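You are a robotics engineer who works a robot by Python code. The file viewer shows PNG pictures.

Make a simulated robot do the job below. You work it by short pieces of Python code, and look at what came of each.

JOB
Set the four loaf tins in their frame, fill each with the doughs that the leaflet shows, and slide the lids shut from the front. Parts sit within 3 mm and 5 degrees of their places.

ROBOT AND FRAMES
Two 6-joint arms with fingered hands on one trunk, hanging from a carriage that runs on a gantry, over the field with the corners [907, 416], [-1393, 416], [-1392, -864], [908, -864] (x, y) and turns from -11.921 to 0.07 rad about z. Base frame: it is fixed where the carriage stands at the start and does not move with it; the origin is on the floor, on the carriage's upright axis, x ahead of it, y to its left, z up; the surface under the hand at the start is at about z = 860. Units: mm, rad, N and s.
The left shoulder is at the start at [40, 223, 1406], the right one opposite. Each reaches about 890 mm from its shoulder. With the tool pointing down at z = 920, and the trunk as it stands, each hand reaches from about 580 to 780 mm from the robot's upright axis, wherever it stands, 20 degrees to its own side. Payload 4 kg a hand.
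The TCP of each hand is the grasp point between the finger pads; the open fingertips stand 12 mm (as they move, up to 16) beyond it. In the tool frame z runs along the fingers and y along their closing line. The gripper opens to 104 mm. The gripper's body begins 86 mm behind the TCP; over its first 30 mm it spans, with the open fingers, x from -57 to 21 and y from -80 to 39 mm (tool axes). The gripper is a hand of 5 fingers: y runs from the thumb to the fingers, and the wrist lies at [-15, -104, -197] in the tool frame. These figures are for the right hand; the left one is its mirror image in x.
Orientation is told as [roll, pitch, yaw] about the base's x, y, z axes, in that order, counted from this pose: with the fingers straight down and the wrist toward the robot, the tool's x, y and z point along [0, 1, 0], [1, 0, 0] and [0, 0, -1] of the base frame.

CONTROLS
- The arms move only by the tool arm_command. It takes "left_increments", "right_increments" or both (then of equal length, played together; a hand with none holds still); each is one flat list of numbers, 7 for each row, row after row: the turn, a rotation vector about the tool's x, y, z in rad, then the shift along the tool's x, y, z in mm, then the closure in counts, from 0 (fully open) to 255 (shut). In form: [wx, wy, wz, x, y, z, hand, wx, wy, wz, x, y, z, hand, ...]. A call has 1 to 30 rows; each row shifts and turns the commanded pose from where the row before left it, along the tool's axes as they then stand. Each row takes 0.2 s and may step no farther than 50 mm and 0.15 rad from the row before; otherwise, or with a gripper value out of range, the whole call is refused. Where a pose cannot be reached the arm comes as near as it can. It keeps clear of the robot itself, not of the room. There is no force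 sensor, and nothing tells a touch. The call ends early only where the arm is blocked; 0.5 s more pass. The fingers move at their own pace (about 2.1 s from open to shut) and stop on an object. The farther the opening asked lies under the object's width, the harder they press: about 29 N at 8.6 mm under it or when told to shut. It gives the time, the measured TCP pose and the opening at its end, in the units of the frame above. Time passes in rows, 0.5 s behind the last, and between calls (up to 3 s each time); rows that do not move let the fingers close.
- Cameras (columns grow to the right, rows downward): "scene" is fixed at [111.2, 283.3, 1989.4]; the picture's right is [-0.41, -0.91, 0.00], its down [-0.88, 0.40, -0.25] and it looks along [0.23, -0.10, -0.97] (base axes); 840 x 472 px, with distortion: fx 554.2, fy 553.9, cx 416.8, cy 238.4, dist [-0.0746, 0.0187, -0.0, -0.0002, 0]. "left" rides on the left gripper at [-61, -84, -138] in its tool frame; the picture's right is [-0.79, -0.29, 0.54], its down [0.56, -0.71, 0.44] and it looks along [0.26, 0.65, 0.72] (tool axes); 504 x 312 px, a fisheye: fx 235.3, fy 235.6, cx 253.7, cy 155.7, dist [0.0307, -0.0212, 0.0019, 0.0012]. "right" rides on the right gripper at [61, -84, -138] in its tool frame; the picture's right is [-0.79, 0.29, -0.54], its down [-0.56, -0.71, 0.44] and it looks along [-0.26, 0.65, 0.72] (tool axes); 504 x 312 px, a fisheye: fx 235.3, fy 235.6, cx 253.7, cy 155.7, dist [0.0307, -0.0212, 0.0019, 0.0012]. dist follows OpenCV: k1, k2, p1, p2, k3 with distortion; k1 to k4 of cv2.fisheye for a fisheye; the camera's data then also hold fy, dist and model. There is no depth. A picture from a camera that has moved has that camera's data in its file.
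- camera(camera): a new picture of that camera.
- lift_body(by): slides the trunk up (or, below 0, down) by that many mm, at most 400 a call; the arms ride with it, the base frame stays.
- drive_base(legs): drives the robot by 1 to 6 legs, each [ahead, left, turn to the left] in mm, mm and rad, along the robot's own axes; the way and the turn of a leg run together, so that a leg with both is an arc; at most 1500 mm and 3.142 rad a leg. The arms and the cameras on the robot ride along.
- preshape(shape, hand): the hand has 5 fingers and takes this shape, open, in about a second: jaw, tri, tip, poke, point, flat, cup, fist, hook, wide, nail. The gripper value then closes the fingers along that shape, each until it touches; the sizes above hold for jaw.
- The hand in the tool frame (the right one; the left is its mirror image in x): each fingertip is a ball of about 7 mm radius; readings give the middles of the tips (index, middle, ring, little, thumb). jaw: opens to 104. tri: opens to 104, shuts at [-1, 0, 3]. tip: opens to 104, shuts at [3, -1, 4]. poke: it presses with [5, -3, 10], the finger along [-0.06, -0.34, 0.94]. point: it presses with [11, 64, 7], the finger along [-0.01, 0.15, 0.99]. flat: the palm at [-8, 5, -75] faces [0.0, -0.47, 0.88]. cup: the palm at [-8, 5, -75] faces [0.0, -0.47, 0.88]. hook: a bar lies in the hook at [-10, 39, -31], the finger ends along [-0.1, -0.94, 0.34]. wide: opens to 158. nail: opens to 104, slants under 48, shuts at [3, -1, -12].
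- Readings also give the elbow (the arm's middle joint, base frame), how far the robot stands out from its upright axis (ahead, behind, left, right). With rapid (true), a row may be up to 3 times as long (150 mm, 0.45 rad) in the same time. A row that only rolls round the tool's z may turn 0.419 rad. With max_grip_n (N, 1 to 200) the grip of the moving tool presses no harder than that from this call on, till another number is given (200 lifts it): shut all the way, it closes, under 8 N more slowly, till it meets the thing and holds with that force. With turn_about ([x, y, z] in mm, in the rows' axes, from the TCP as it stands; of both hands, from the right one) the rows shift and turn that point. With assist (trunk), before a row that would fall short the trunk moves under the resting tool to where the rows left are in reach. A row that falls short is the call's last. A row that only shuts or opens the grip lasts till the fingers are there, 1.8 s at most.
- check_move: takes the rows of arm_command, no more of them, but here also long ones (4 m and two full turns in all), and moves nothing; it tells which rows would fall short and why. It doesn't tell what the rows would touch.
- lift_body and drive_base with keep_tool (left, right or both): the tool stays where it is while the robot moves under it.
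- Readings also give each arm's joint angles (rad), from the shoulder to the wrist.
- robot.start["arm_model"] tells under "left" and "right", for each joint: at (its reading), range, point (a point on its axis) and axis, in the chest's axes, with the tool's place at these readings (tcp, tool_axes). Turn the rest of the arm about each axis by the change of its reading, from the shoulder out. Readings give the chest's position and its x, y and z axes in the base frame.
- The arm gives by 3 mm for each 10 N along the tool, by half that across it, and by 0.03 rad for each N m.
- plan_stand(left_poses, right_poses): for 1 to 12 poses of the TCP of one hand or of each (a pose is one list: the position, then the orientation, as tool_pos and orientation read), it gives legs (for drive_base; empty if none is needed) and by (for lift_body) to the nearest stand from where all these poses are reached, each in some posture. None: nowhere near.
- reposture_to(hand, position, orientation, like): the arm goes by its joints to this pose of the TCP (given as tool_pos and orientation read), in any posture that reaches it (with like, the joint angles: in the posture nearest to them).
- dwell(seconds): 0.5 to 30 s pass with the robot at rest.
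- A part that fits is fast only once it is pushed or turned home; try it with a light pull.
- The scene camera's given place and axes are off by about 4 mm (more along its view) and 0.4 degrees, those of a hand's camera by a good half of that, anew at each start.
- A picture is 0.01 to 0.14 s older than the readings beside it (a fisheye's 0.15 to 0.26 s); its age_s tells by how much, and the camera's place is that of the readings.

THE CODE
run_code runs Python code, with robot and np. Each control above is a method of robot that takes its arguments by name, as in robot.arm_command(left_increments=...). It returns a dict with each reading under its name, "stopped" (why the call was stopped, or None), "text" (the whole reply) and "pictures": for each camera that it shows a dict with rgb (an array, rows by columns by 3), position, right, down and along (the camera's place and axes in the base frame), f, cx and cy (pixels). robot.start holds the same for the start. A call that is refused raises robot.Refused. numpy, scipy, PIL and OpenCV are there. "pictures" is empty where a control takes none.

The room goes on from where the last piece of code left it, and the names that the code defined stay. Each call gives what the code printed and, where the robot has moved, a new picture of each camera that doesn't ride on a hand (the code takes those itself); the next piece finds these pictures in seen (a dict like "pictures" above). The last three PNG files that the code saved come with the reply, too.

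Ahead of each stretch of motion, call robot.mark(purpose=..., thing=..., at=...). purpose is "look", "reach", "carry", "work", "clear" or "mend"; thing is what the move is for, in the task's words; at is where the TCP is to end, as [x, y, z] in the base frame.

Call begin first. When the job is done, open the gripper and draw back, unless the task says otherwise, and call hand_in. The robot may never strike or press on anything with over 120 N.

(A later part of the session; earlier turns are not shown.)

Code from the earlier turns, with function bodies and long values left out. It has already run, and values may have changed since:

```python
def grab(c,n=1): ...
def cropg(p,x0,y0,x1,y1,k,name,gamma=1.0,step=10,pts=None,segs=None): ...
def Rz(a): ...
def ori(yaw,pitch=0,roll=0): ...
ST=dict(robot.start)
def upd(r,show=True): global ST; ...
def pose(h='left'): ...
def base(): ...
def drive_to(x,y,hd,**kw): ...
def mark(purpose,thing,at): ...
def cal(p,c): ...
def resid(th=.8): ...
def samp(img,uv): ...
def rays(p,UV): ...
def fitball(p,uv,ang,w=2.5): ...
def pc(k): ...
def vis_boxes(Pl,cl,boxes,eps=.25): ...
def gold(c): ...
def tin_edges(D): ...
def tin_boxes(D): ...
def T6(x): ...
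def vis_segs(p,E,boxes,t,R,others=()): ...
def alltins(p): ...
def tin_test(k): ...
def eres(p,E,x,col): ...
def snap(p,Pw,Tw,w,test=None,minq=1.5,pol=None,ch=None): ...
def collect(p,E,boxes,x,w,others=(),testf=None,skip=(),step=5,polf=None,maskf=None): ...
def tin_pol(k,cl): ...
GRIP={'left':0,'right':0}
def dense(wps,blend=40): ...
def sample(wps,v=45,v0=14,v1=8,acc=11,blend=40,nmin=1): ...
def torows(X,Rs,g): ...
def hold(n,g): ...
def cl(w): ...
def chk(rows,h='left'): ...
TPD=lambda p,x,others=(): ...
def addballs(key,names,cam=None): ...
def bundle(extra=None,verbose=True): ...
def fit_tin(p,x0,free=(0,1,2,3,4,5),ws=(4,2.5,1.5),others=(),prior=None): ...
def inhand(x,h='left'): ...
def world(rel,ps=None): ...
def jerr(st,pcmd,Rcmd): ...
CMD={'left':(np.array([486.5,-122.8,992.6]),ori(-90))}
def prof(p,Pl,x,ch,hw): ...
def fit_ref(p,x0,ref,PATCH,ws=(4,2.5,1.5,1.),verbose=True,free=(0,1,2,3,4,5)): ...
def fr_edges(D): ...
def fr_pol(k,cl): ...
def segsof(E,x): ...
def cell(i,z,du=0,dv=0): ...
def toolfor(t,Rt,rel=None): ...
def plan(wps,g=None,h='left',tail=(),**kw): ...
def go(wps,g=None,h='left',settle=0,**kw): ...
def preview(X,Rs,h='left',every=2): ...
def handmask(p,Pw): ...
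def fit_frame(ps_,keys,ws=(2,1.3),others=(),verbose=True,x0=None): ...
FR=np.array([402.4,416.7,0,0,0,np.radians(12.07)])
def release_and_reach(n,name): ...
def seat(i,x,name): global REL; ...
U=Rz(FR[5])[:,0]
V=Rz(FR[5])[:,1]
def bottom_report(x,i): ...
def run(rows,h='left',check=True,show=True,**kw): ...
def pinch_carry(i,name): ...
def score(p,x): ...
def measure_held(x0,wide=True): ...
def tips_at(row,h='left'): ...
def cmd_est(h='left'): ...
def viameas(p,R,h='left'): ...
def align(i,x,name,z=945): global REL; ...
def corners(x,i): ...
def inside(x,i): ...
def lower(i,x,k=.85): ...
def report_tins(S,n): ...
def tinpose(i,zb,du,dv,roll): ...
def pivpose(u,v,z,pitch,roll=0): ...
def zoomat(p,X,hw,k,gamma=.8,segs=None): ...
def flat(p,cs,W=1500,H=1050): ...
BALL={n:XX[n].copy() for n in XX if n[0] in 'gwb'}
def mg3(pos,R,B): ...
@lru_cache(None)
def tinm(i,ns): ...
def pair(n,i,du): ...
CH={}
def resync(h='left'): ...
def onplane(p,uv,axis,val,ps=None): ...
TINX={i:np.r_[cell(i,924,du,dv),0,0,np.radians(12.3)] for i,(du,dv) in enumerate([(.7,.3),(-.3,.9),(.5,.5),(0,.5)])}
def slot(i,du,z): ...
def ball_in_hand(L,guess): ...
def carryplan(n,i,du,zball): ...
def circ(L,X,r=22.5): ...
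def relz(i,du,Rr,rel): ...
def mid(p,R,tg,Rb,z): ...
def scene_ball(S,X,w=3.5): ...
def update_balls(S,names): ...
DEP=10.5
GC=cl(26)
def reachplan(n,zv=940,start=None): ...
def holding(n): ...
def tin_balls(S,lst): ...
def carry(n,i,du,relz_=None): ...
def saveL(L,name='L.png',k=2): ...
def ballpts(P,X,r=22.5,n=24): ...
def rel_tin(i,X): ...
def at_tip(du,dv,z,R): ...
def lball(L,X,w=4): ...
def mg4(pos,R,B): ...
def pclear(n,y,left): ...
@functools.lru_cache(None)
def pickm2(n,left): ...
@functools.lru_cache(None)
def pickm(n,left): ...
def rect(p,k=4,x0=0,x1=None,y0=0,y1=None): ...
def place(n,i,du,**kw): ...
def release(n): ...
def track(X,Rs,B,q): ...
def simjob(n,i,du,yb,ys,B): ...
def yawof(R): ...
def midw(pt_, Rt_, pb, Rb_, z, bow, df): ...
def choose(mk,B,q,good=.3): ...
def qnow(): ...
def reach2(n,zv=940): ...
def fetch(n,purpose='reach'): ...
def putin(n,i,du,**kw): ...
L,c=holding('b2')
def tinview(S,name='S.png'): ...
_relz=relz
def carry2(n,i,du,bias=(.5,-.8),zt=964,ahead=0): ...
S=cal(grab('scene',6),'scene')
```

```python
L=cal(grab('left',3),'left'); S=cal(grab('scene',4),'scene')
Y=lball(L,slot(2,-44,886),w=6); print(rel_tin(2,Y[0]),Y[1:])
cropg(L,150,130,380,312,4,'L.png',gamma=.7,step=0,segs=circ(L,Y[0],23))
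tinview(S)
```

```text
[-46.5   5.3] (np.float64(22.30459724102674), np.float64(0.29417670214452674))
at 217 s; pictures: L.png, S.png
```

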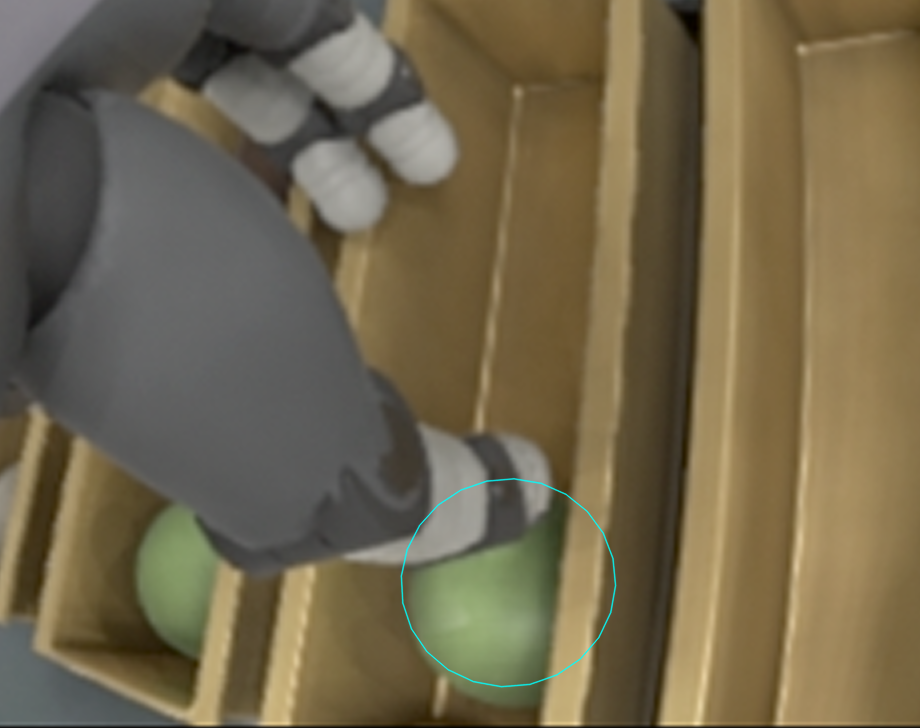

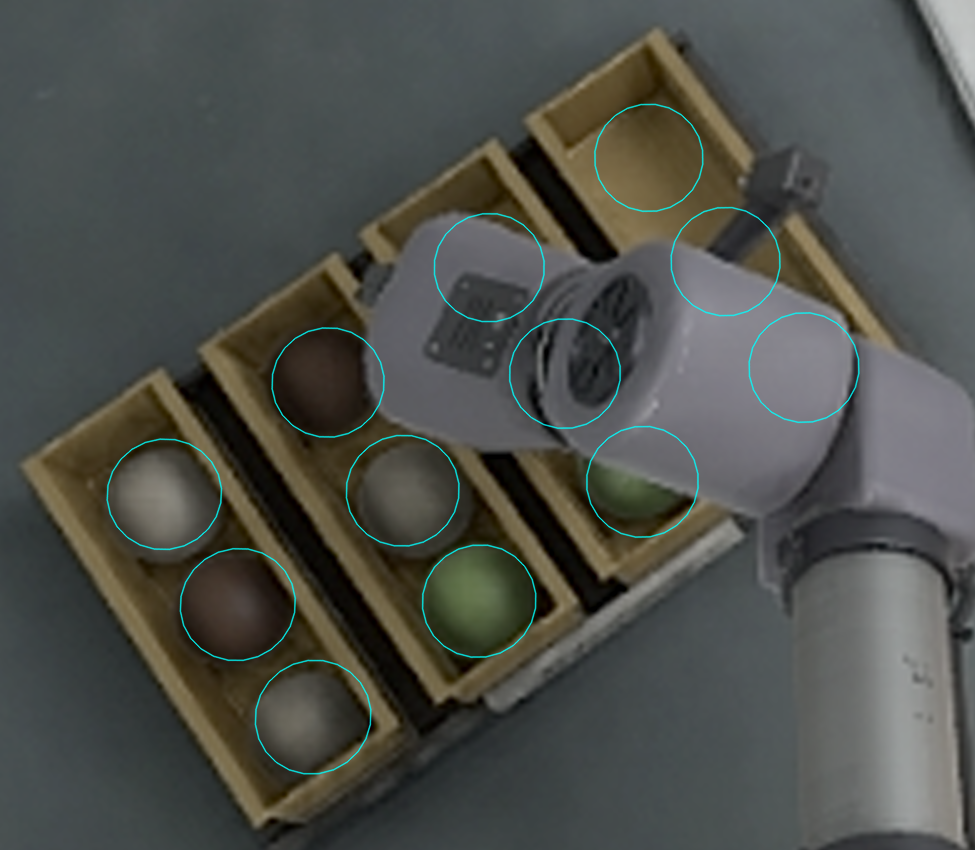

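```python
def tippose(i,du,dv,z,R,c): return slot(i,du,z)+dv*V-R@np.array(c)
p0,R0_=CMD['left']
for yw in (12,22,32,42,55):
  for pt in (-10,0,10,20):
    R=ori(yw,pt); c=(0,42,4)
    w=[(p0,R0_),(tippose(2,-72,0,945,R,c),R,10),(tippose(2,-72,0,906,R,c),R,4),(tippose(2,-27,0,903,R,c),R)]
    X,Rs=sample(w,v=20); o,Q=track(X,Rs,base(),qnow()); print(yw,pt,o.min(0).round(2),np.abs(np.diff(Q,axis=0)).max().round(2),Q[-4].round(2))
```

```text
12 -10 [-0.49  2.62  0.94  0.39 -0.97] 0.35 [-1.32  1.45  1.42 -0.78 -0.56  3.01]
12 0 [-0.44  2.62  0.96  0.02 -0.14] 0.29 [-1.22  1.44  1.37 -0.6  -0.31  2.8 ]
12 10 [-0.48  2.62  0.98 -0.11 -0.16] 0.29 [-1.18  1.47  1.4   0.19 -0.17  2.03]
12 20 [-0.41  2.62  0.98  0.01 -0.2 ] 0.36 [-0.99  1.55  1.43  1.41 -0.42  0.88]
22 -10 [-0.33  2.62  0.98  0.4  -0.18] 0.43 [-1.11  1.27  1.55 -0.38 -0.65  2.5 ]
22 0 [-0.41  2.62  0.98  0.18 -0.39] 0.28 [-1.18  1.42  1.52 -0.16 -0.51  2.48]
22 10 [-0.45  2.62  0.98  0.13  0.01] 0.27 [-1.1   1.46  1.51  0.42 -0.4   1.94]
22 20 [-0.41  2.62  0.98  0.07 -0.14] 0.23 [-0.97  1.52  1.47  1.23 -0.49  1.2 ]
32 -10 [-0.29  2.49  0.98  0.56 -0.01] 0.42 [-0.93  1.15  1.63 -0.15 -0.83  2.22]
32 0 [-0.37  2.62  0.98  0.31 -0.41] 0.36 [-1.12  1.41  1.62  0.08 -0.68  2.37]
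32 10 [-0.42  2.62  0.98  0.2  -0.11] 0.25 [-1.04  1.45  1.58  0.52 -0.58  1.98]
32 20 [-0.39  2.62  0.98  0.12 -0.15] 0.27 [-0.94  1.51  1.5   1.14 -0.57  1.44]
42 -10 [-0.23  2.33  0.98  0.71  0.22] 0.29 [-0.75  1.03  1.65 -0.04 -1.03  2.07]
42 0 [-0.32  2.62  0.98  0.4  -0.46] 0.35 [-1.05  1.41  1.68  0.25 -0.81  2.35]
42 10 [-0.38  2.62  0.98  0.27 -0.2 ] 0.26 [-0.98  1.44  1.62  0.6  -0.72  2.07]
42 20 [-0.37  2.62  0.98  0.16 -0.19] 0.24 [-0.91  1.5   1.53  1.1  -0.66  1.64]
55 -10 [9.   2.13 0.98 0.75 0.9 ] 0.17 [-0.53  0.9   1.61  0.01 -1.26  1.98]
55 0 [-0.25  2.41  0.98  0.75  0.43] 0.3 [-0.66  1.11  1.66  0.34 -1.15  2.05]
55 10 [-0.32  2.62  0.98  0.32 -0.31] 0.25 [-0.93  1.44  1.65  0.69 -0.84  2.19]
55 20 [-0.33  2.62  0.98  0.61  0.54] 0.24 [-0.88  1.5   1.55  1.09 -0.76  1.88]
at 217 s; pictures: none, as the robot has not moved
```

```python
cpt=(-11,63,0)
for yw in (60,75,90,102):
  for pt in (12,20,26):
    R=ori(yw,pt)
    w=[(p0,R0_),(tippose(2,-73,0,945,R,cpt),R,10),(tippose(2,-73,0,906,R,cpt),R,4),(tippose(2,-25,0,905,R,cpt),R)]
    X,Rs=sample(w,v=20); o,Q=track(X,Rs,base(),qnow()); print(yw,pt,o.min(0).round(2),np.abs(np.diff(Q,axis=0)).max().round(2),Q[-4].round(2),X[-1].round(0))
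```

```text
60 12 [-0.34  2.62  0.98  0.43 -0.12] 0.23 [-0.92  1.44  1.71  0.74 -0.92  2.26] [346. 325. 918.]
60 20 [-0.38  2.62  0.98  0.37  0.04] 0.18 [-0.88  1.48  1.62  1.03 -0.84  2.03] [347. 328. 927.]
60 26 [-0.38  2.62  0.98  0.59  0.57] 0.34 [-0.87  1.53  1.54  1.31 -0.77  1.8 ] [349. 330. 933.]
75 12 [-0.26  2.46  0.98  0.75  0.68] 0.27 [-0.56  1.18  1.65  0.72 -1.27  2.18] [360. 317. 918.]
75 20 [-0.32  2.62  0.98  0.72  0.62] 0.23 [-0.84  1.49  1.64  1.08 -0.91  2.26] [361. 319. 927.]
75 26 [-0.34  2.62  0.98  0.67  0.63] 0.27 [-0.84  1.52  1.56  1.3  -0.84  2.08] [361. 321. 933.]
90 12 [9.   2.25 0.97 0.75 0.95] 0.13 [-0.32  1.03  1.54  0.68 -1.5   2.24] [376. 312. 918.]
90 20 [-0.25  2.48  0.98  0.75  0.79] 0.28 [-0.48  1.22  1.57  0.97 -1.27  2.28] [376. 314. 927.]
90 26 [-0.29  2.62  0.98  0.75  0.78] 0.26 [-0.68  1.42  1.56  1.24 -1.    2.28] [376. 317. 933.]
102 12 [9.   2.12 0.81 0.75 0.74] 0.12 [-0.14  0.94  1.42  0.64 -1.63  2.3 ] [389. 311. 918.]
102 20 [9.   2.35 0.88 0.75 0.96] 0.19 [-0.32  1.12  1.49  0.93 -1.43  2.37] [388. 313. 927.]
102 26 [-0.25  2.52  0.91  0.75  0.82] 0.27 [-0.47  1.27  1.5   1.16 -1.22  2.39] [388. 316. 933.]
at 217 s; pictures: none, as the robot has not moved
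```

```python
Rn=ori(100,18); pa=tippose(2,-72,1,942,Rn,cpt)
mark('mend','green dough',tippose(2,-25,1,905,Rn,cpt))
p0,R0_=CMD['left']
go([(p0+[0,0,16],R0_,14),(pa,Rn)],cl(90),v=46,v0=14,v1=12)
r=upd(robot.preshape(shape='point',hand='left')); GRIP['left']=0
print(ST['left_fingertips'])
L=cal(grab('left',2),'left'); S=cal(grab('scene',3),'scene'); saveL(L)
Y=lball(L,slot(2,-49,886),w=6); print(rel_tin(2,Y[0]),Y[1:])
p,R=pose(); ft=np.array(ST['left_fingertips']); print([ (rel_tin(2,p+R@f),round((p+R@f)[2],1)) for f in ft])
```

```text
t 219.5 L [338.9, 303.9, 961.4] [-0.17 17.93 99.98] w 92.0 q [-0.468  1.311  1.592  1.068 -1.358  2.464]
   rows 12 meas-cmd [-1.2  0.5 -0.1] [ 0.09 -0.15  0.03]
t 221.1 L [338.8, 303.8, 961.3] [-0.11 18.05 99.92] w 0.1 q [-0.466  1.311  1.592  1.068 -1.36   2.463]
[[-11.8, 64.7, -1.2], [10.5, -8.5, -52.3], [26.4, -9.7, -57.9], [42.2, -12.6, -61.4], [-18.5, 33.1, -25.5]]
[-48.8   1.6] (np.float64(21.36283195764257), np.float64(0.23854160108510306))
[(array([-72.2,   3.6]), np.float64(942.4)), (array([-96.8, -49.2]), np.float64(1013.6)), (array([-112.7,  -48. ]), np.float64(1019.3)), (array([-128.5,  -49. ]), np.float64(1023.5)), (array([-66.5, -19.2]), np.float64(975.3))]
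at 221 s; pictures: scene, L.png
```

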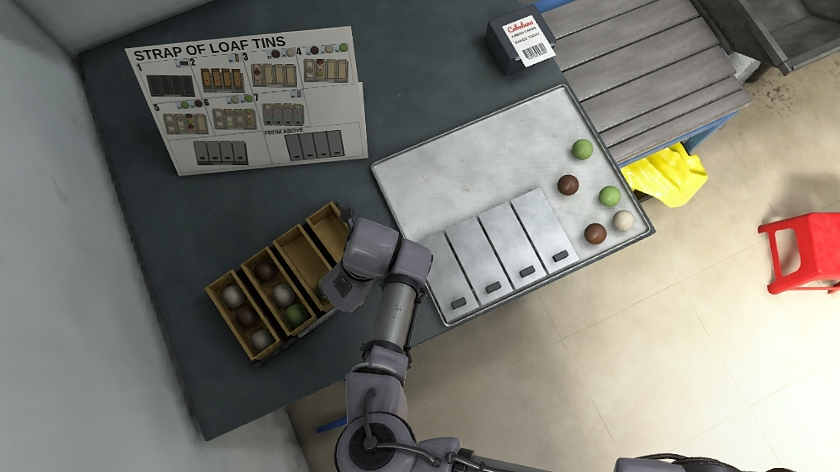

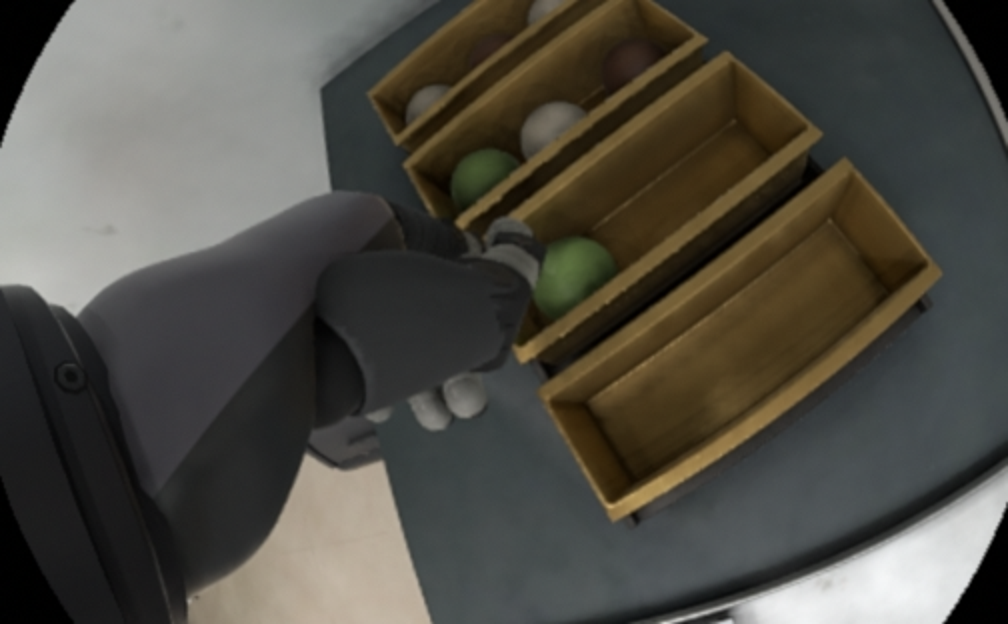

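```python
cpt=np.array(ST['left_fingertips'][0]); R=pose()[1]
a=viameas(tippose(2,-72.3,1.5,907.5,R,cpt),R); m_=viameas(tippose(2,-58,1,904,R,cpt),R); b=viameas(tippose(2,-27.5,.5,903,R,cpt),R)
rows1,X1,Rs1=plan([a],0,v=18,v0=10,v1=4,acc=6)
X2,Rs2=sample([a,m_+(8,),b],v=7,v0=4,v1=2,acc=1.5); rows2=torows(X2,Rs2,0)
ok,t=chk(rows1+rows2); print(ok,t,len(rows1),len(rows2)); assert ok
run(rows1+rows2+hold(1,0),check=False)
p,R=pose(); ft=np.array(ST['left_fingertips']); print(ft[0],[ (rel_tin(2,p+R@f),round((p+R@f)[2],1)) for f in ft[[0,4]]])
L=cal(grab('left',3),'left'); saveL(L)
Y=lball(L,slot(2,0,886),w=6); print(rel_tin(2,Y[0]),Y[1:])
cropg(L,200,50,400,220,5,'L2.png',gamma=.7,step=0,segs=circ(L,slot(2,0,886),23))
```

```text
True every row is in reach 4 10
t 224.2 L [383.4, 310.3, 922.9] [  0.06  18.05 100.04] w 95.9 q [ 0.038  0.925  1.187  0.656 -1.539  2.086]
   rows 15 meas-cmd [-1.   0.4  0.9] [-0.06  0.05  0.02]
[-10.8  62.2   0.4] [(array([-28.5,  -2.4]), np.float64(903.2)), (array([-23. , -23.3]), np.float64(938.6))]
[-4.2  0.7] (np.float64(23.299857702385133), np.float64(0.14003862135870818))
at 224 s; pictures: scene, L.png, L2.png
```

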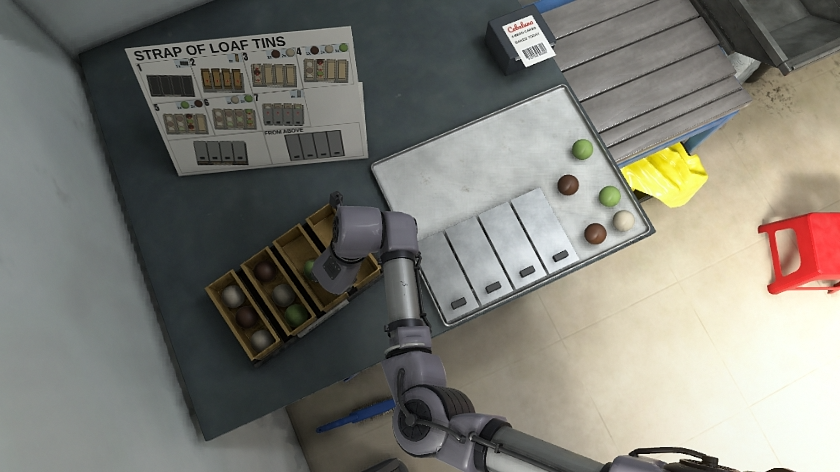

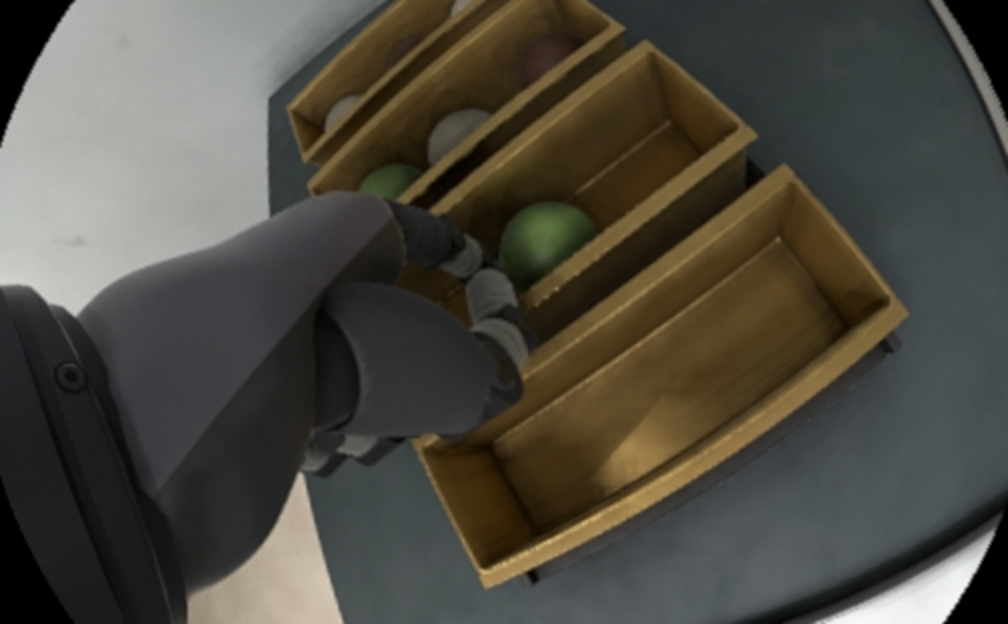

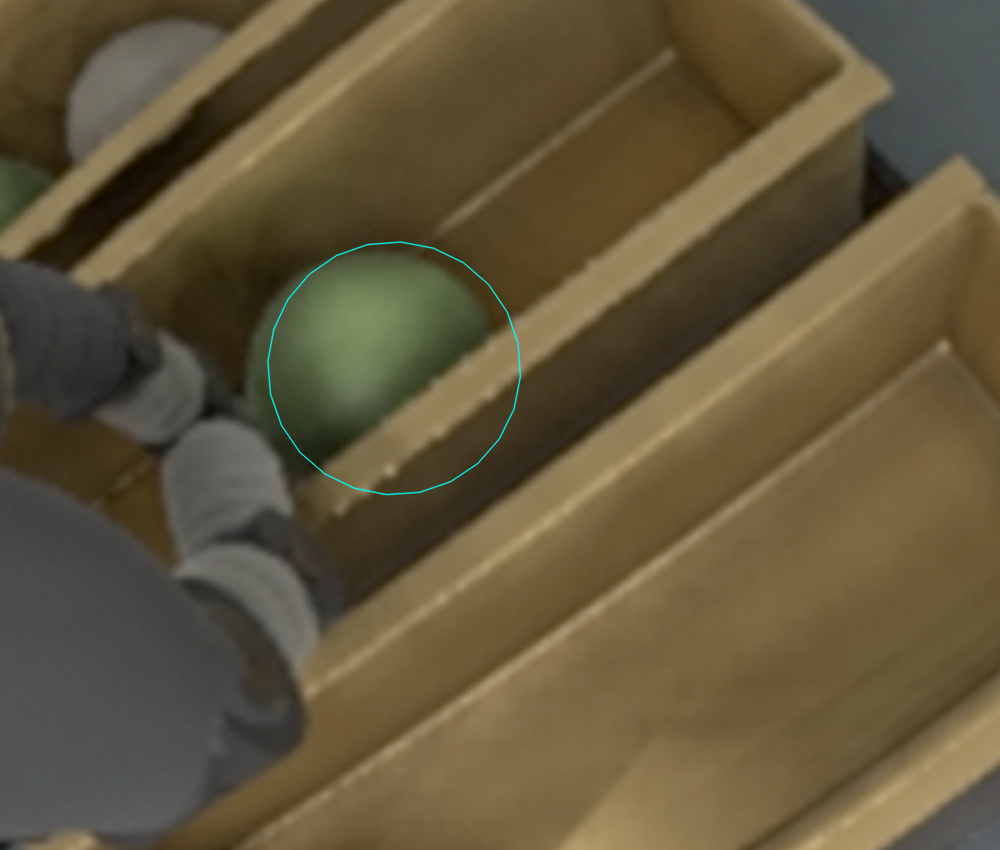

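```python
Yw=lball(L,slot(1,-7,886),w=3); print(rel_tin(1,Yw[0]),Yw[1:])
cpt=np.array(ST['left_fingertips'][0]); p,R=pose(); pc,Rc=CMD['left']
rowsA,XA,RA=plan([(pc+4.6*U+1.5*V,Rc)],0,v=3,v0=3,v1=2)
run(rowsA+hold(1,0))
L=cal(grab('left',3),'left'); Y=lball(L,slot(2,0,886),w=4); print(rel_tin(2,Y[0]),Y[1:])
p,R=pose(); pc,Rc=CMD['left']; R2=ori(92,16)
a=viameas(tippose(1,-32,-1,905,R2,cpt),R2); b=viameas(tippose(1,-23,-1,905,R2,cpt),R2); a0=(a[0]+[0,0,36],a[1],16)
X1,Rs1=sample([(pc,Rc),(pc+[0,0,38]-5*U,Rc,16),a0,a],v=30,v0=10,v1=4,acc=8); X2,Rs2=sample([a,b],v=3.5,v0=3,v1=2,acc=1.5)
rows=torows(X1,Rs1,0)+torows(X2,Rs2,0); print(len(rows),chk(rows)); o,Q=track(X1,Rs1,base(),qnow()); print(o.min(0).round(2),Q[-1].round(2))
print([(rel_tin(1,x+r@cpt).tolist(),round((x+r@cpt)[2])) for x,r in zip(X1,Rs1)])
```

```text
[-7.   0.3] (np.float64(22.566132748861445), np.float64(0.1526246044447338))
t 224.9 L [387.7, 312.2, 921.8] [  0.06  18.05 100.04] w 95.9 q [ 0.066  0.916  1.154  0.641 -1.536  2.063]
   rows 3 meas-cmd [-0.9 -0.1 -0.2] [-0.06  0.05  0.02]
[ 1.5 -0.3] (np.float64(23.732982316913784), np.float64(0.15406424397988217))
12 (True, 'every row is in reach')
[9.   2.29 0.87 1.08 0.88] [-0.31  1.13  1.25  0.89 -1.28  2.03]
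[([-22.5, -81.9], 902), ([-23.6, -81.9], 911), ([-25.7, -81.8], 927), ([-28.2, -65.8], 941), ([-29.4, -37.6], 941), ([-30.6, -10.7], 941), ([-31.1, -1.1], 924), ([-31.1, -1.1], 911), ([-31.1, -1.1], 905)]
at 225 s; pictures: scene
```

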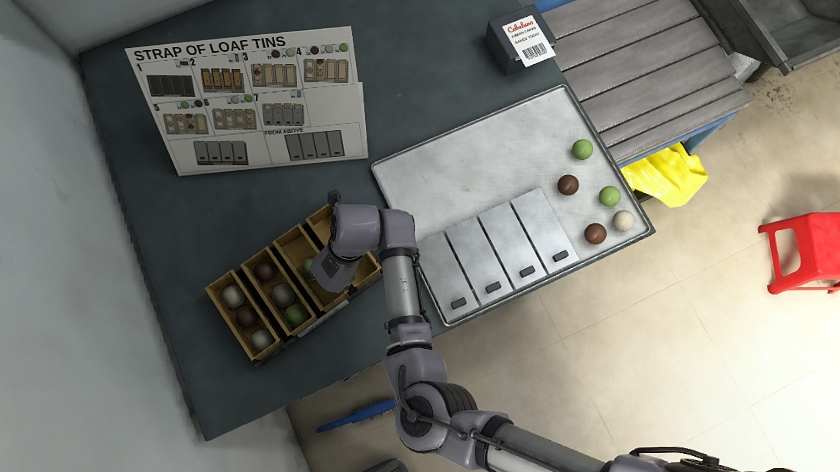

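```python
a0=(a[0]+[0,0,40],a[1],16); b=viameas(tippose(1,-23.5,-1,905,R2,cpt),R2)
X1,Rs1=sample([(pc,Rc),(pc+[0,0,42]-5*U,Rc,16),a0,a],v=30,v0=10,v1=4,acc=8); X2,Rs2=sample([a,b],v=3.5,v0=3,v1=2,acc=1.5)
rows=torows(X1,Rs1,0)+torows(X2,Rs2,0)
mark('mend','white dough',b[0]); run(rows+hold(1,0))
p,R=pose(); ft=np.array(ST['left_fingertips']); print(ft[0],[ (rel_tin(1,p+R@f),round((p+R@f)[2],1)) for f in ft[[0,4]]])
L=cal(grab('left',3),'left'); saveL(L)
for i,du in [(1,0),(2,0),(1,56)]:
    Y=lball(L,slot(i,du,886),w=5); print(rel_tin(i,Y[0]),Y[1:])
cropg(L,200,50,420,250,4,'L2.png',gamma=.7,step=0,segs=circ(L,slot(2,0,886),23)+circ(L,slot(1,0,886),23))
```

```text
t 227.9 L [361.1, 391.3, 923.4] [-0.23 16.21 92.07] w 95.9 q [-0.215  1.093  1.176  0.841 -1.312  1.967]
   rows 14 meas-cmd [-1.7  0.1  0.6] [-0.26 -0.18  0.16]
[-10.8  62.2   0.4] [(array([-24.4,  -0.7]), np.float64(905.7)), (array([-22.3, -23.2]), np.float64(940.4))]
[-2.4 -0.9] (np.float64(22.93865332948408), np.float64(0.23118968011057878))
[ 2.4 -2.1] (np.float64(23.656809067876), np.float64(0.17159510623031127))
[58.6  3.7] (np.float64(21.843471743258466), np.float64(0.2649418829721013))
at 228 s; pictures: scene, L.png, L2.png
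```

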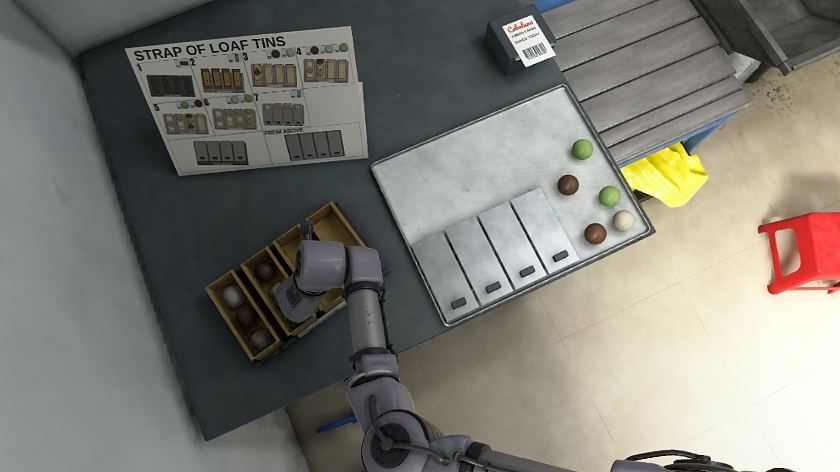

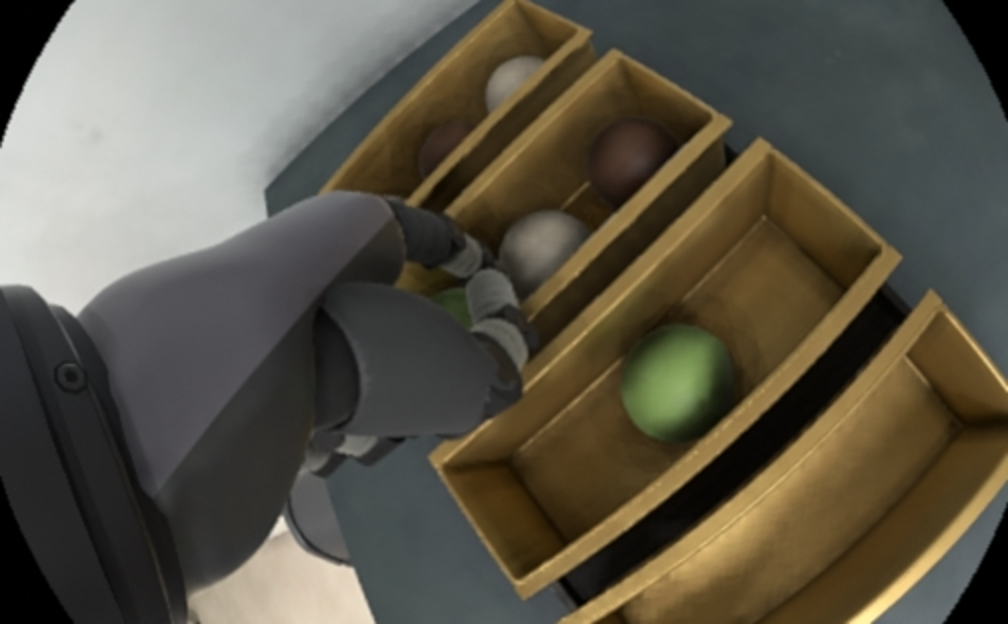

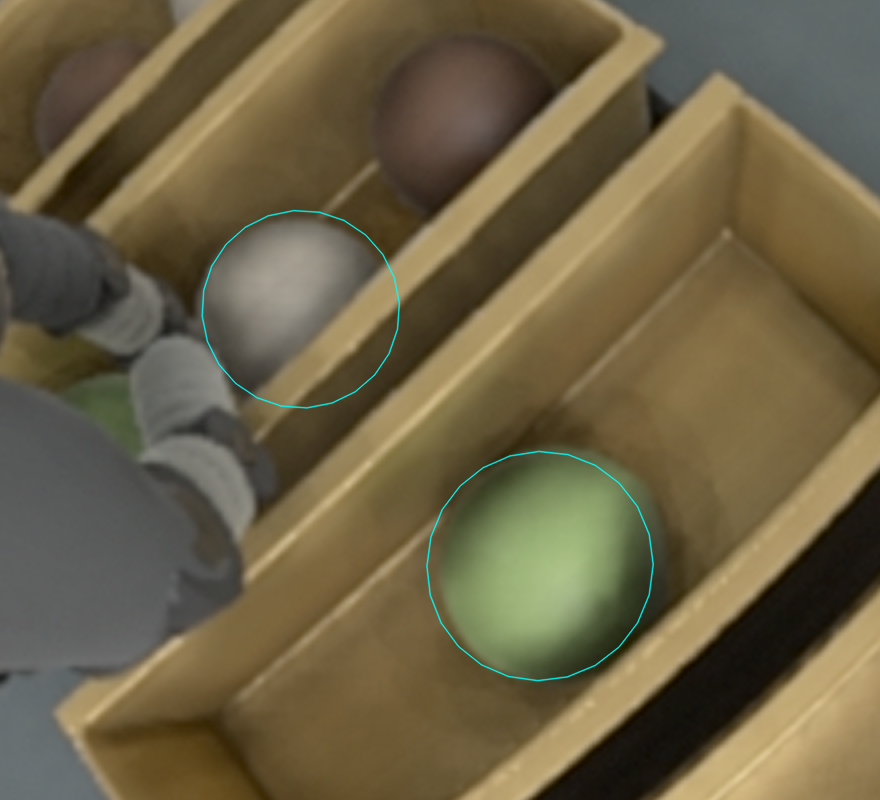

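```python
pc,Rc=CMD['left']; tgp=np.array([378,300,966.])
mark('reach','brown dough',BALL['b3']+[0,0,DEP])
go([(pc+[0,0,44]-4*U,Rc,16),(tgp,ori(62,4))],0,v=46,v0=10,v1=20)
r=upd(robot.preshape(shape='tri',hand='left')); GRIP['left']=0; print(ST['left_fingertips'])
f=ST['left_fingertips']; assert f[0][1]>45 and f[4][1]<-35
fetch('b3'); L,c=holding('b3'); saveL(L)
S=cal(grab('scene',6),'scene'); tin_balls(S,[(1,56),(1,0),(1,-56),(2,0)]); tinview(S); report_tins(S,4)
```

```text
t 229.9 L [377.3, 300.8, 966.4] [-0.17  3.84 62.05] w 95.9 q [-0.305  1.084  1.574  0.499 -1.388  1.85 ]
   rows 8 meas-cmd [-0.7  0.8  0.4] [ 0.06 -0.23  0.06]
t 230.8 L [377.2, 301.1, 966.3] [-0.29  3.84 62.11] w 95.3 q [-0.307  1.086  1.574  0.503 -1.386  1.854]
[[-11.2, 56.2, 3.5], [10.1, 54.7, 4.4], [25.7, -7.6, -56.5], [41.9, -10.3, -61.7], [-2.3, -54.2, 2.7]]
  path (0, 0) [9.   0.58 1.05 0.9  0.95] 0.15
t 235.3 L [357.6, -189.3, 888.7] [  0.06   0.11 -45.15] w 59.7 q [ 0.34   0.075  1.333  0.199 -1.042 -0.216]
   rows 19 meas-cmd [-0.2  0.4 -1.3] [ 0.12  0.04 -0.15]
t 236.8 L [357.5, -189.1, 888.7] [  0.06   0.06 -45.09] w 35.3 q [ 0.34   0.075  1.333  0.199 -1.042 -0.216]
   rows 1 meas-cmd [-0.3  0.6 -1.3] [ 0.08 -0.   -0.09]
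[[-8.2, 23.9, 3.4], [9.7, 24.1, 4.0]] [0.7, -27.0, 3.1]
tin 1 56 at [56. -1.] r 25.0 0.21
tin 1 0 at [-1.2 -2.3] r 23.0 0.15
tin 1 -56 at [-57.2  -1.1] r 23.9 0.24
tin 2 0 at [2.5 7.2] r 21.9 0.48
0 1.7 1.1 12.18
1 -1.2 -0.9 12.1
2 0.1 0.7 12.32
3 0.1 1.0 12.22
at 237 s; pictures: scene, L.png, S.png
```

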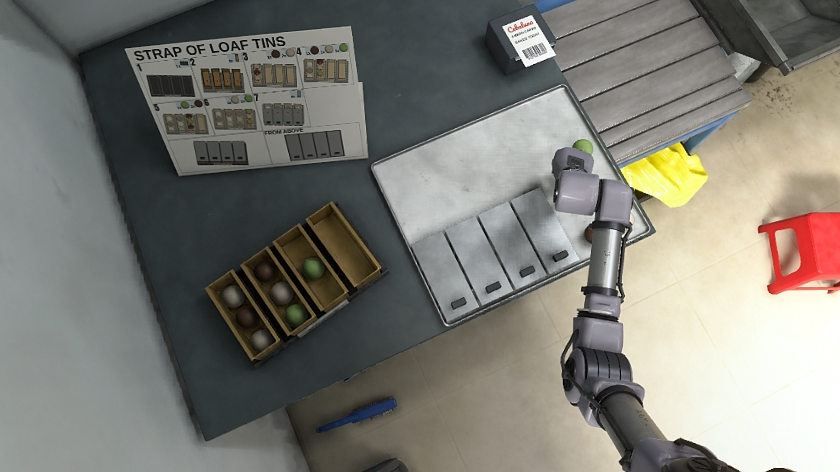

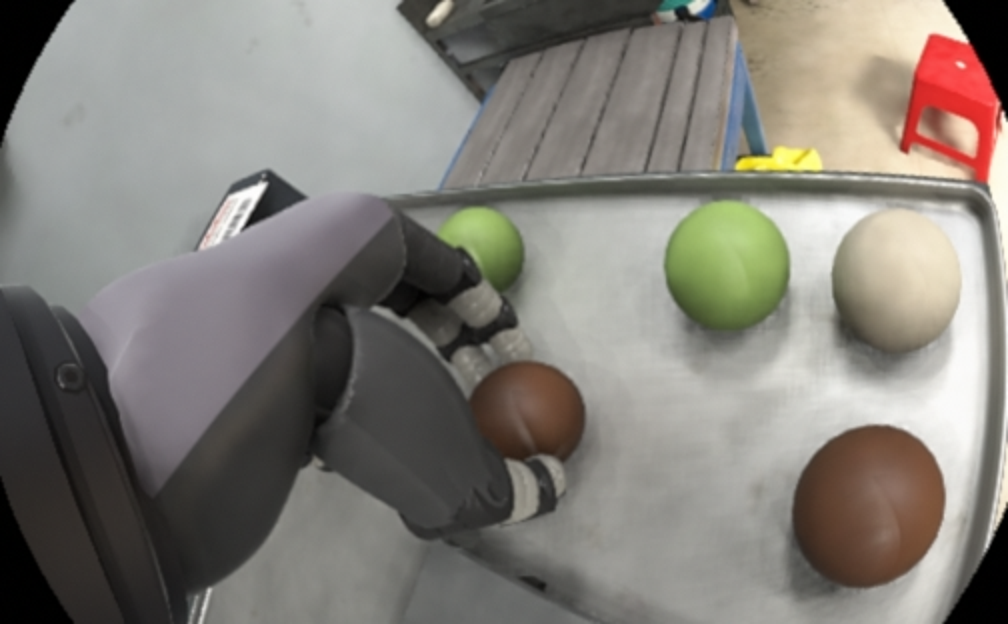

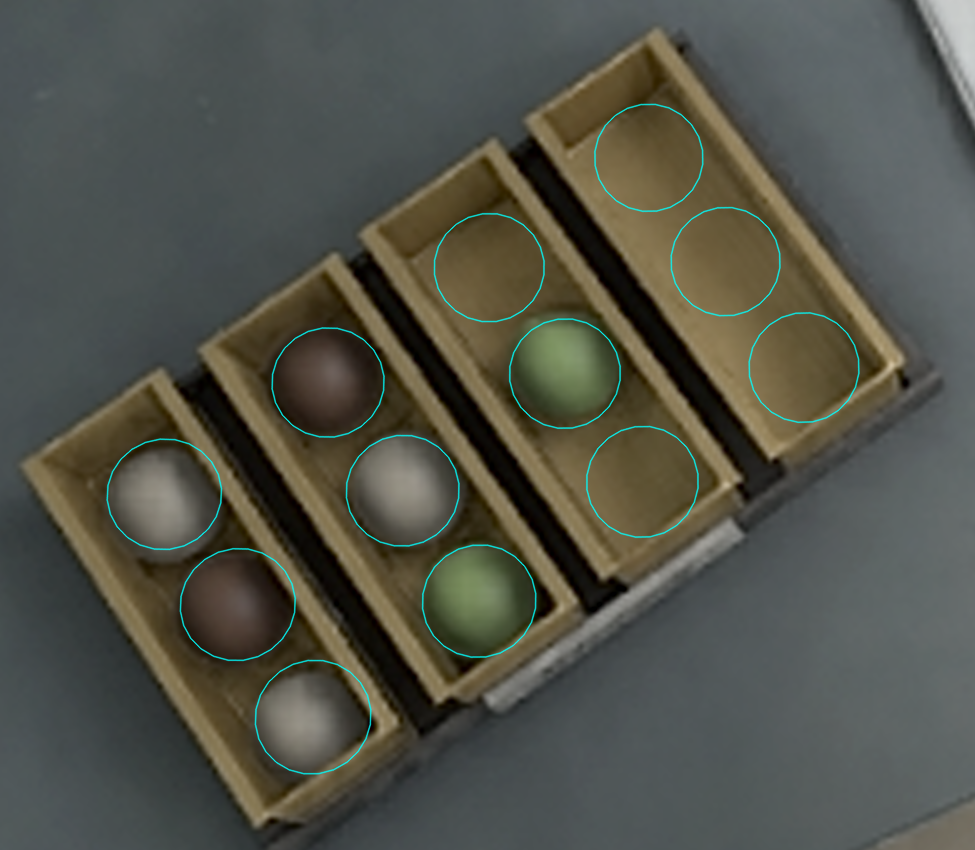

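```python
print([((TINX[i][:3]-cell(i,924.))@Rz(FR[5])).round(1) for i in range(4)])
TINX[1]=TINX[1].copy(); TINX[1][:3]+=-.8*U-2.2*V; TINX[2]=TINX[2].copy(); TINX[2][:3]+=-.5*U
putin('b3',2,56,ahead=2,bias=(1.2,-.3))
```

```text
[array([0.7, 0.3, 0. ]), array([-0.3,  0.9,  0. ]), array([0.5, 0.5, 0. ]), array([0. , 0.5, 0. ])]
  path (0, 0) [9.   0.58 0.62 0.49 0.95] 0.13
t 240.9 L [467.7, 391.3, 934.6] [ 0.34 -0.11 15.01] w 30.2 q [ 0.024  1.014  0.892  0.812 -0.646  0.463]
   rows 20 meas-cmd [-1.6  0.9 -0.6] [ 0.36 -0.02  0.01]
   ball z 924.7 off [-0.2  0.9 -0.6] w 30.2
   held at [59.4  2.6] [21.9   0.29] [107.  85.  74.]
t 242.9 L [467.4, 390.8, 934.7] [ 0.    0.23 15.01] w 54.4 q [ 0.026  1.016  0.89   0.827 -0.649  0.452]
   rows 2 meas-cmd [-1.9  0.4 -0.5] [-0.06  0.22  0.01]
hand cam [57. -0.] [22.5  0.4]
tin 2 56 at [56.7 -2. ] r 23.3 0.42
at 243 s; pictures: scene, L.png, L2.png
```

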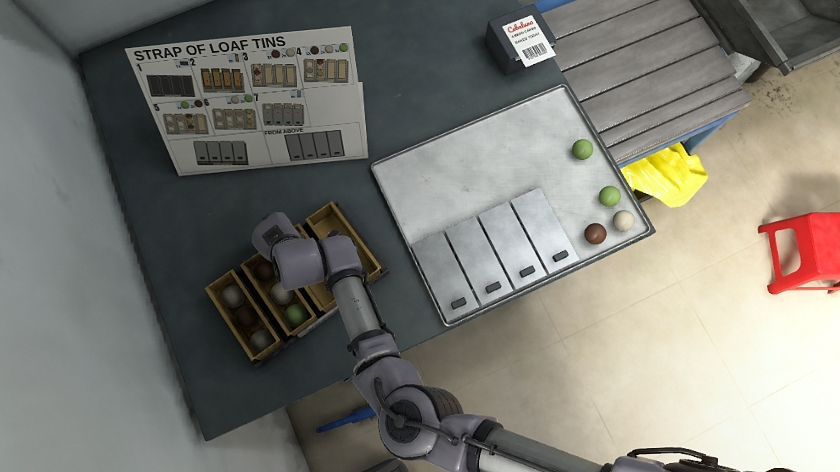

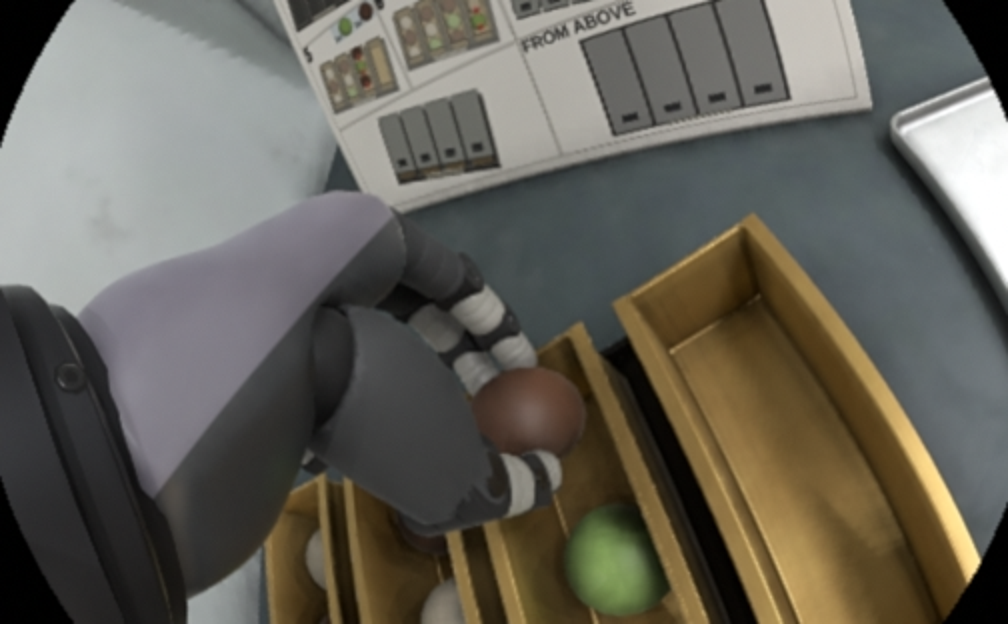

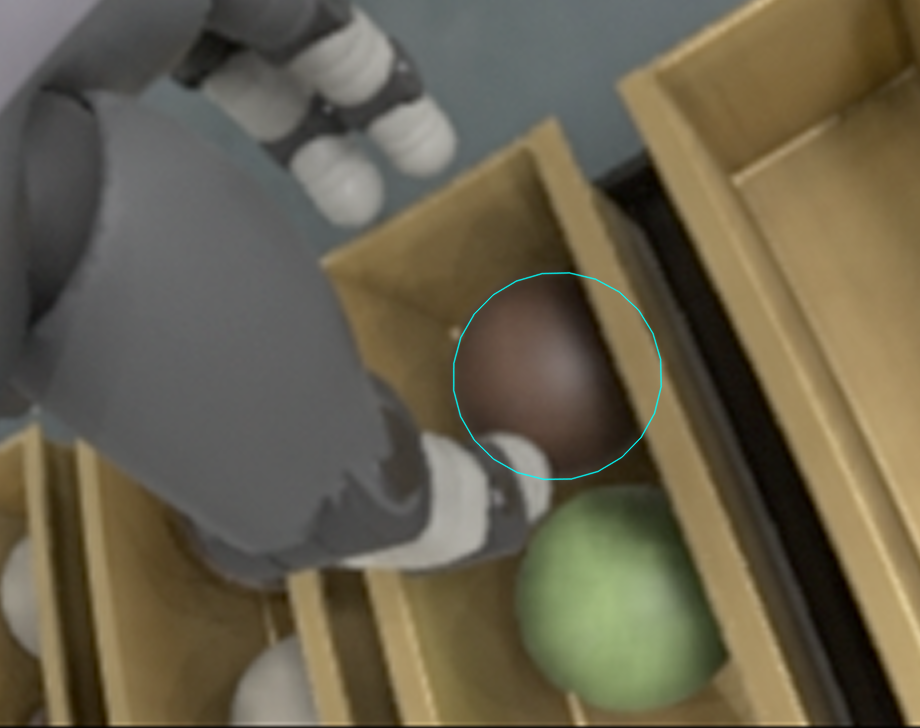

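```python
def relz(i,du,Rr,rel):
    z=_relz(i,du,Rr,rel); return z if z<915 else 926.0
fetch('b4'); L,c=holding('b4'); saveL(L,'L0.png')
S=cal(grab('scene',6),'scene'); tin_balls(S,[(2,56),(2,0)]); report_tins(S,4)
putin('b4',2,-56,ahead=.5,bias=(1.5,0))
```

```text
path (0, 0) [9.   0.25 0.62 0.42 0.61] 0.15
t 247.2 L [236.4, -190.3, 890.5] [  0.11   0.06 -50.13] w 58.9 q [ 0.051 -0.086  1.726  0.089 -1.154 -0.29 ]
   rows 20 meas-cmd [-1.3 -0.5  0.6] [ 0.12 -0.05 -0.13]
t 248.5 L [236.5, -190.1, 890.1] [  0.11   0.06 -50.13] w 36.4 q [ 0.051 -0.084  1.724  0.089 -1.152 -0.29 ]
   rows 1 meas-cmd [-1.2 -0.3  0.2] [ 0.12 -0.05 -0.13]
[[-8.3, 25.1, 3.9], [9.7, 24.7, 3.9]] [0.2, -25.0, 3.4]
tin 2 56 at [53.2 -2.2] r 24.5 0.36
tin 2 0 at [ 2.6 -0.3] r 24.5 0.37
0 1.7 1.1 12.15
1 -1.2 -0.9 12.12
2 1.2 1.1 12.13
3 0.1 1.0 12.19
  path (0, 0) [9.   0.25 1.17 0.99 0.61] 0.19
t 253.3 L [357.2, 368.2, 937.1] [-0.17 -0.11 70.13] w 31.8 q [-0.4    1.082  1.454  0.461 -1.302  1.972]
   rows 23 meas-cmd [-1.5  0.7 -0.6] [ 0.05 -0.2   0.13]
   ball z 927.2 off [ 0.2  1.  -0.6] w 31.8
   held at [-55.5   1.3] [22.73  0.33] [82. 62. 51.]
t 254.9 L [357.3, 368.4, 937.2] [-0.29 -0.11 70.02] w 52.7 q [-0.4    1.082  1.456  0.459 -1.302  1.972]
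   rows 2 meas-cmd [-1.4  0.9 -0.5] [ 0.01 -0.31  0.02]
hand cam [-60.    0.8] [22.89  0.22]
tin 2 -56 at [-63.6   0.5] r 26.9 0.37
at 255 s; pictures: scene, L0.png, L.png, L2.png
```

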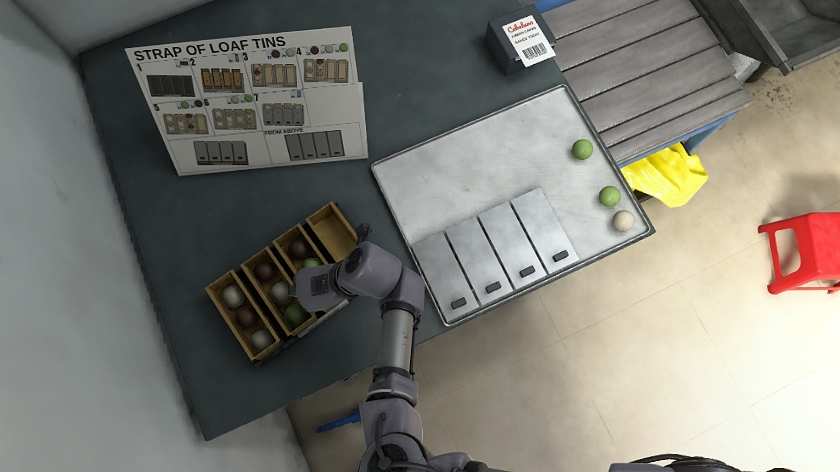

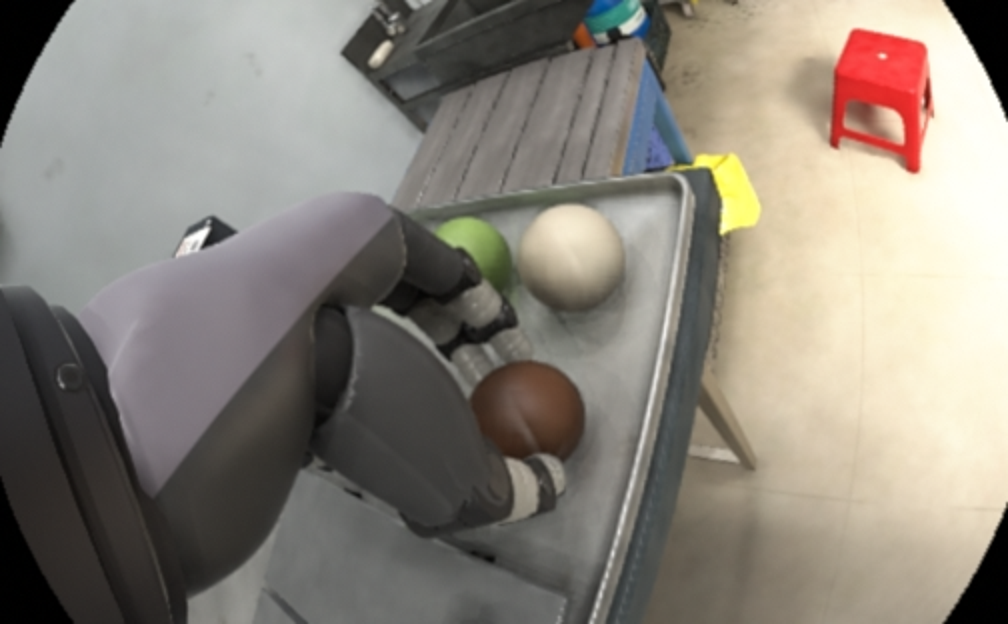

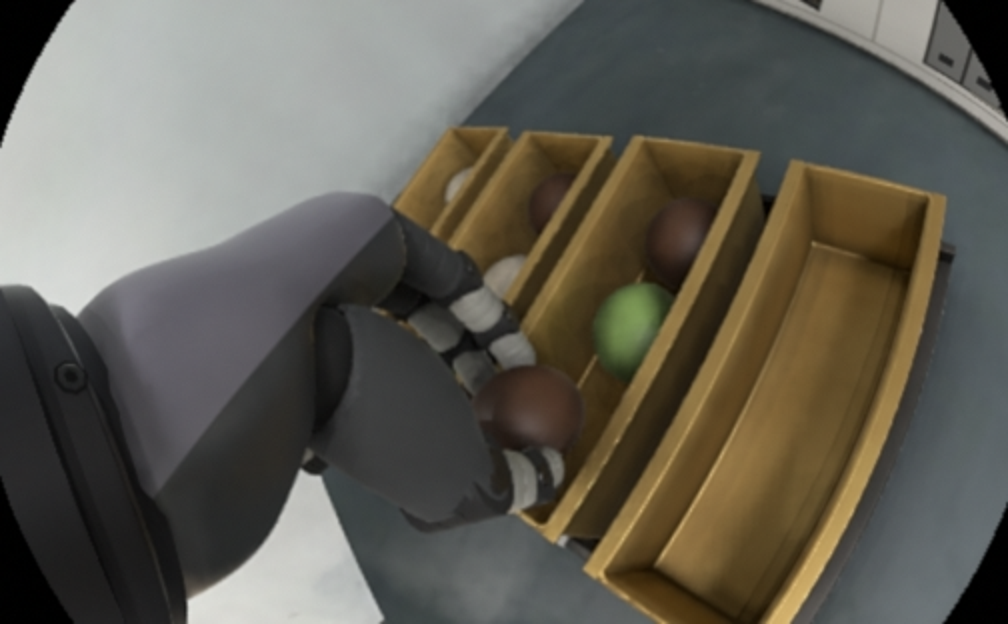

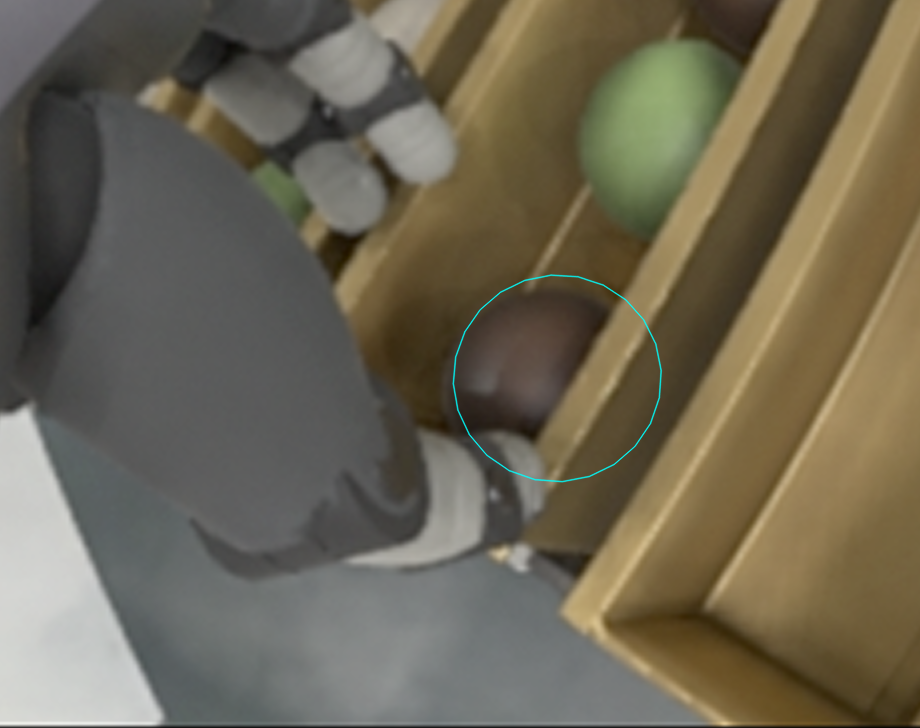

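```python
fetch('w4'); L,c=holding('w4'); saveL(L,'L0.png')
S=cal(grab('scene',6),'scene'); tin_balls(S,[(2,56),(2,0),(2,-58)]); report_tins(S,4)
putin('w4',3,0,ahead=0,bias=(1.2,-.3))
```

```text
path (0, 0) [9.   0.24 1.17 1.01 0.6 ] 0.19
t 260.4 L [236.7, -259.5, 889.8] [ -0.06   0.23 -80.1 ] w 58.0 q [ 0.26  -0.091  1.506  0.36  -1.302 -0.791]
   rows 25 meas-cmd [-1.4  0.5 -0.2] [ 0.22  0.1  -0.1 ]
t 261.7 L [236.4, -259.5, 889.8] [ -0.06   0.23 -80.1 ] w 38.2 q [ 0.26  -0.091  1.506  0.36  -1.302 -0.791]
   rows 1 meas-cmd [-1.7  0.5 -0.2] [ 0.22  0.1  -0.1 ]
[[-8.8, 24.7, 4.5], [10.4, 26.1, 2.4]] [1.0, -25.2, 1.9]
Traceback (most recent call last):
  File "code140", line 2, in <module>
    fetch('w4'); L,c=holding('w4'); saveL(L,'L0.png')
    ~~~~~^^^^^^
  File "code125", line 8, in fetch
    assert 26<ST['left_gripper_width']<38
           ^^^^^^^^^^^^^^^^^^^^^^^^^^^^^^
AssertionError
at 262 s; pictures: scene
```

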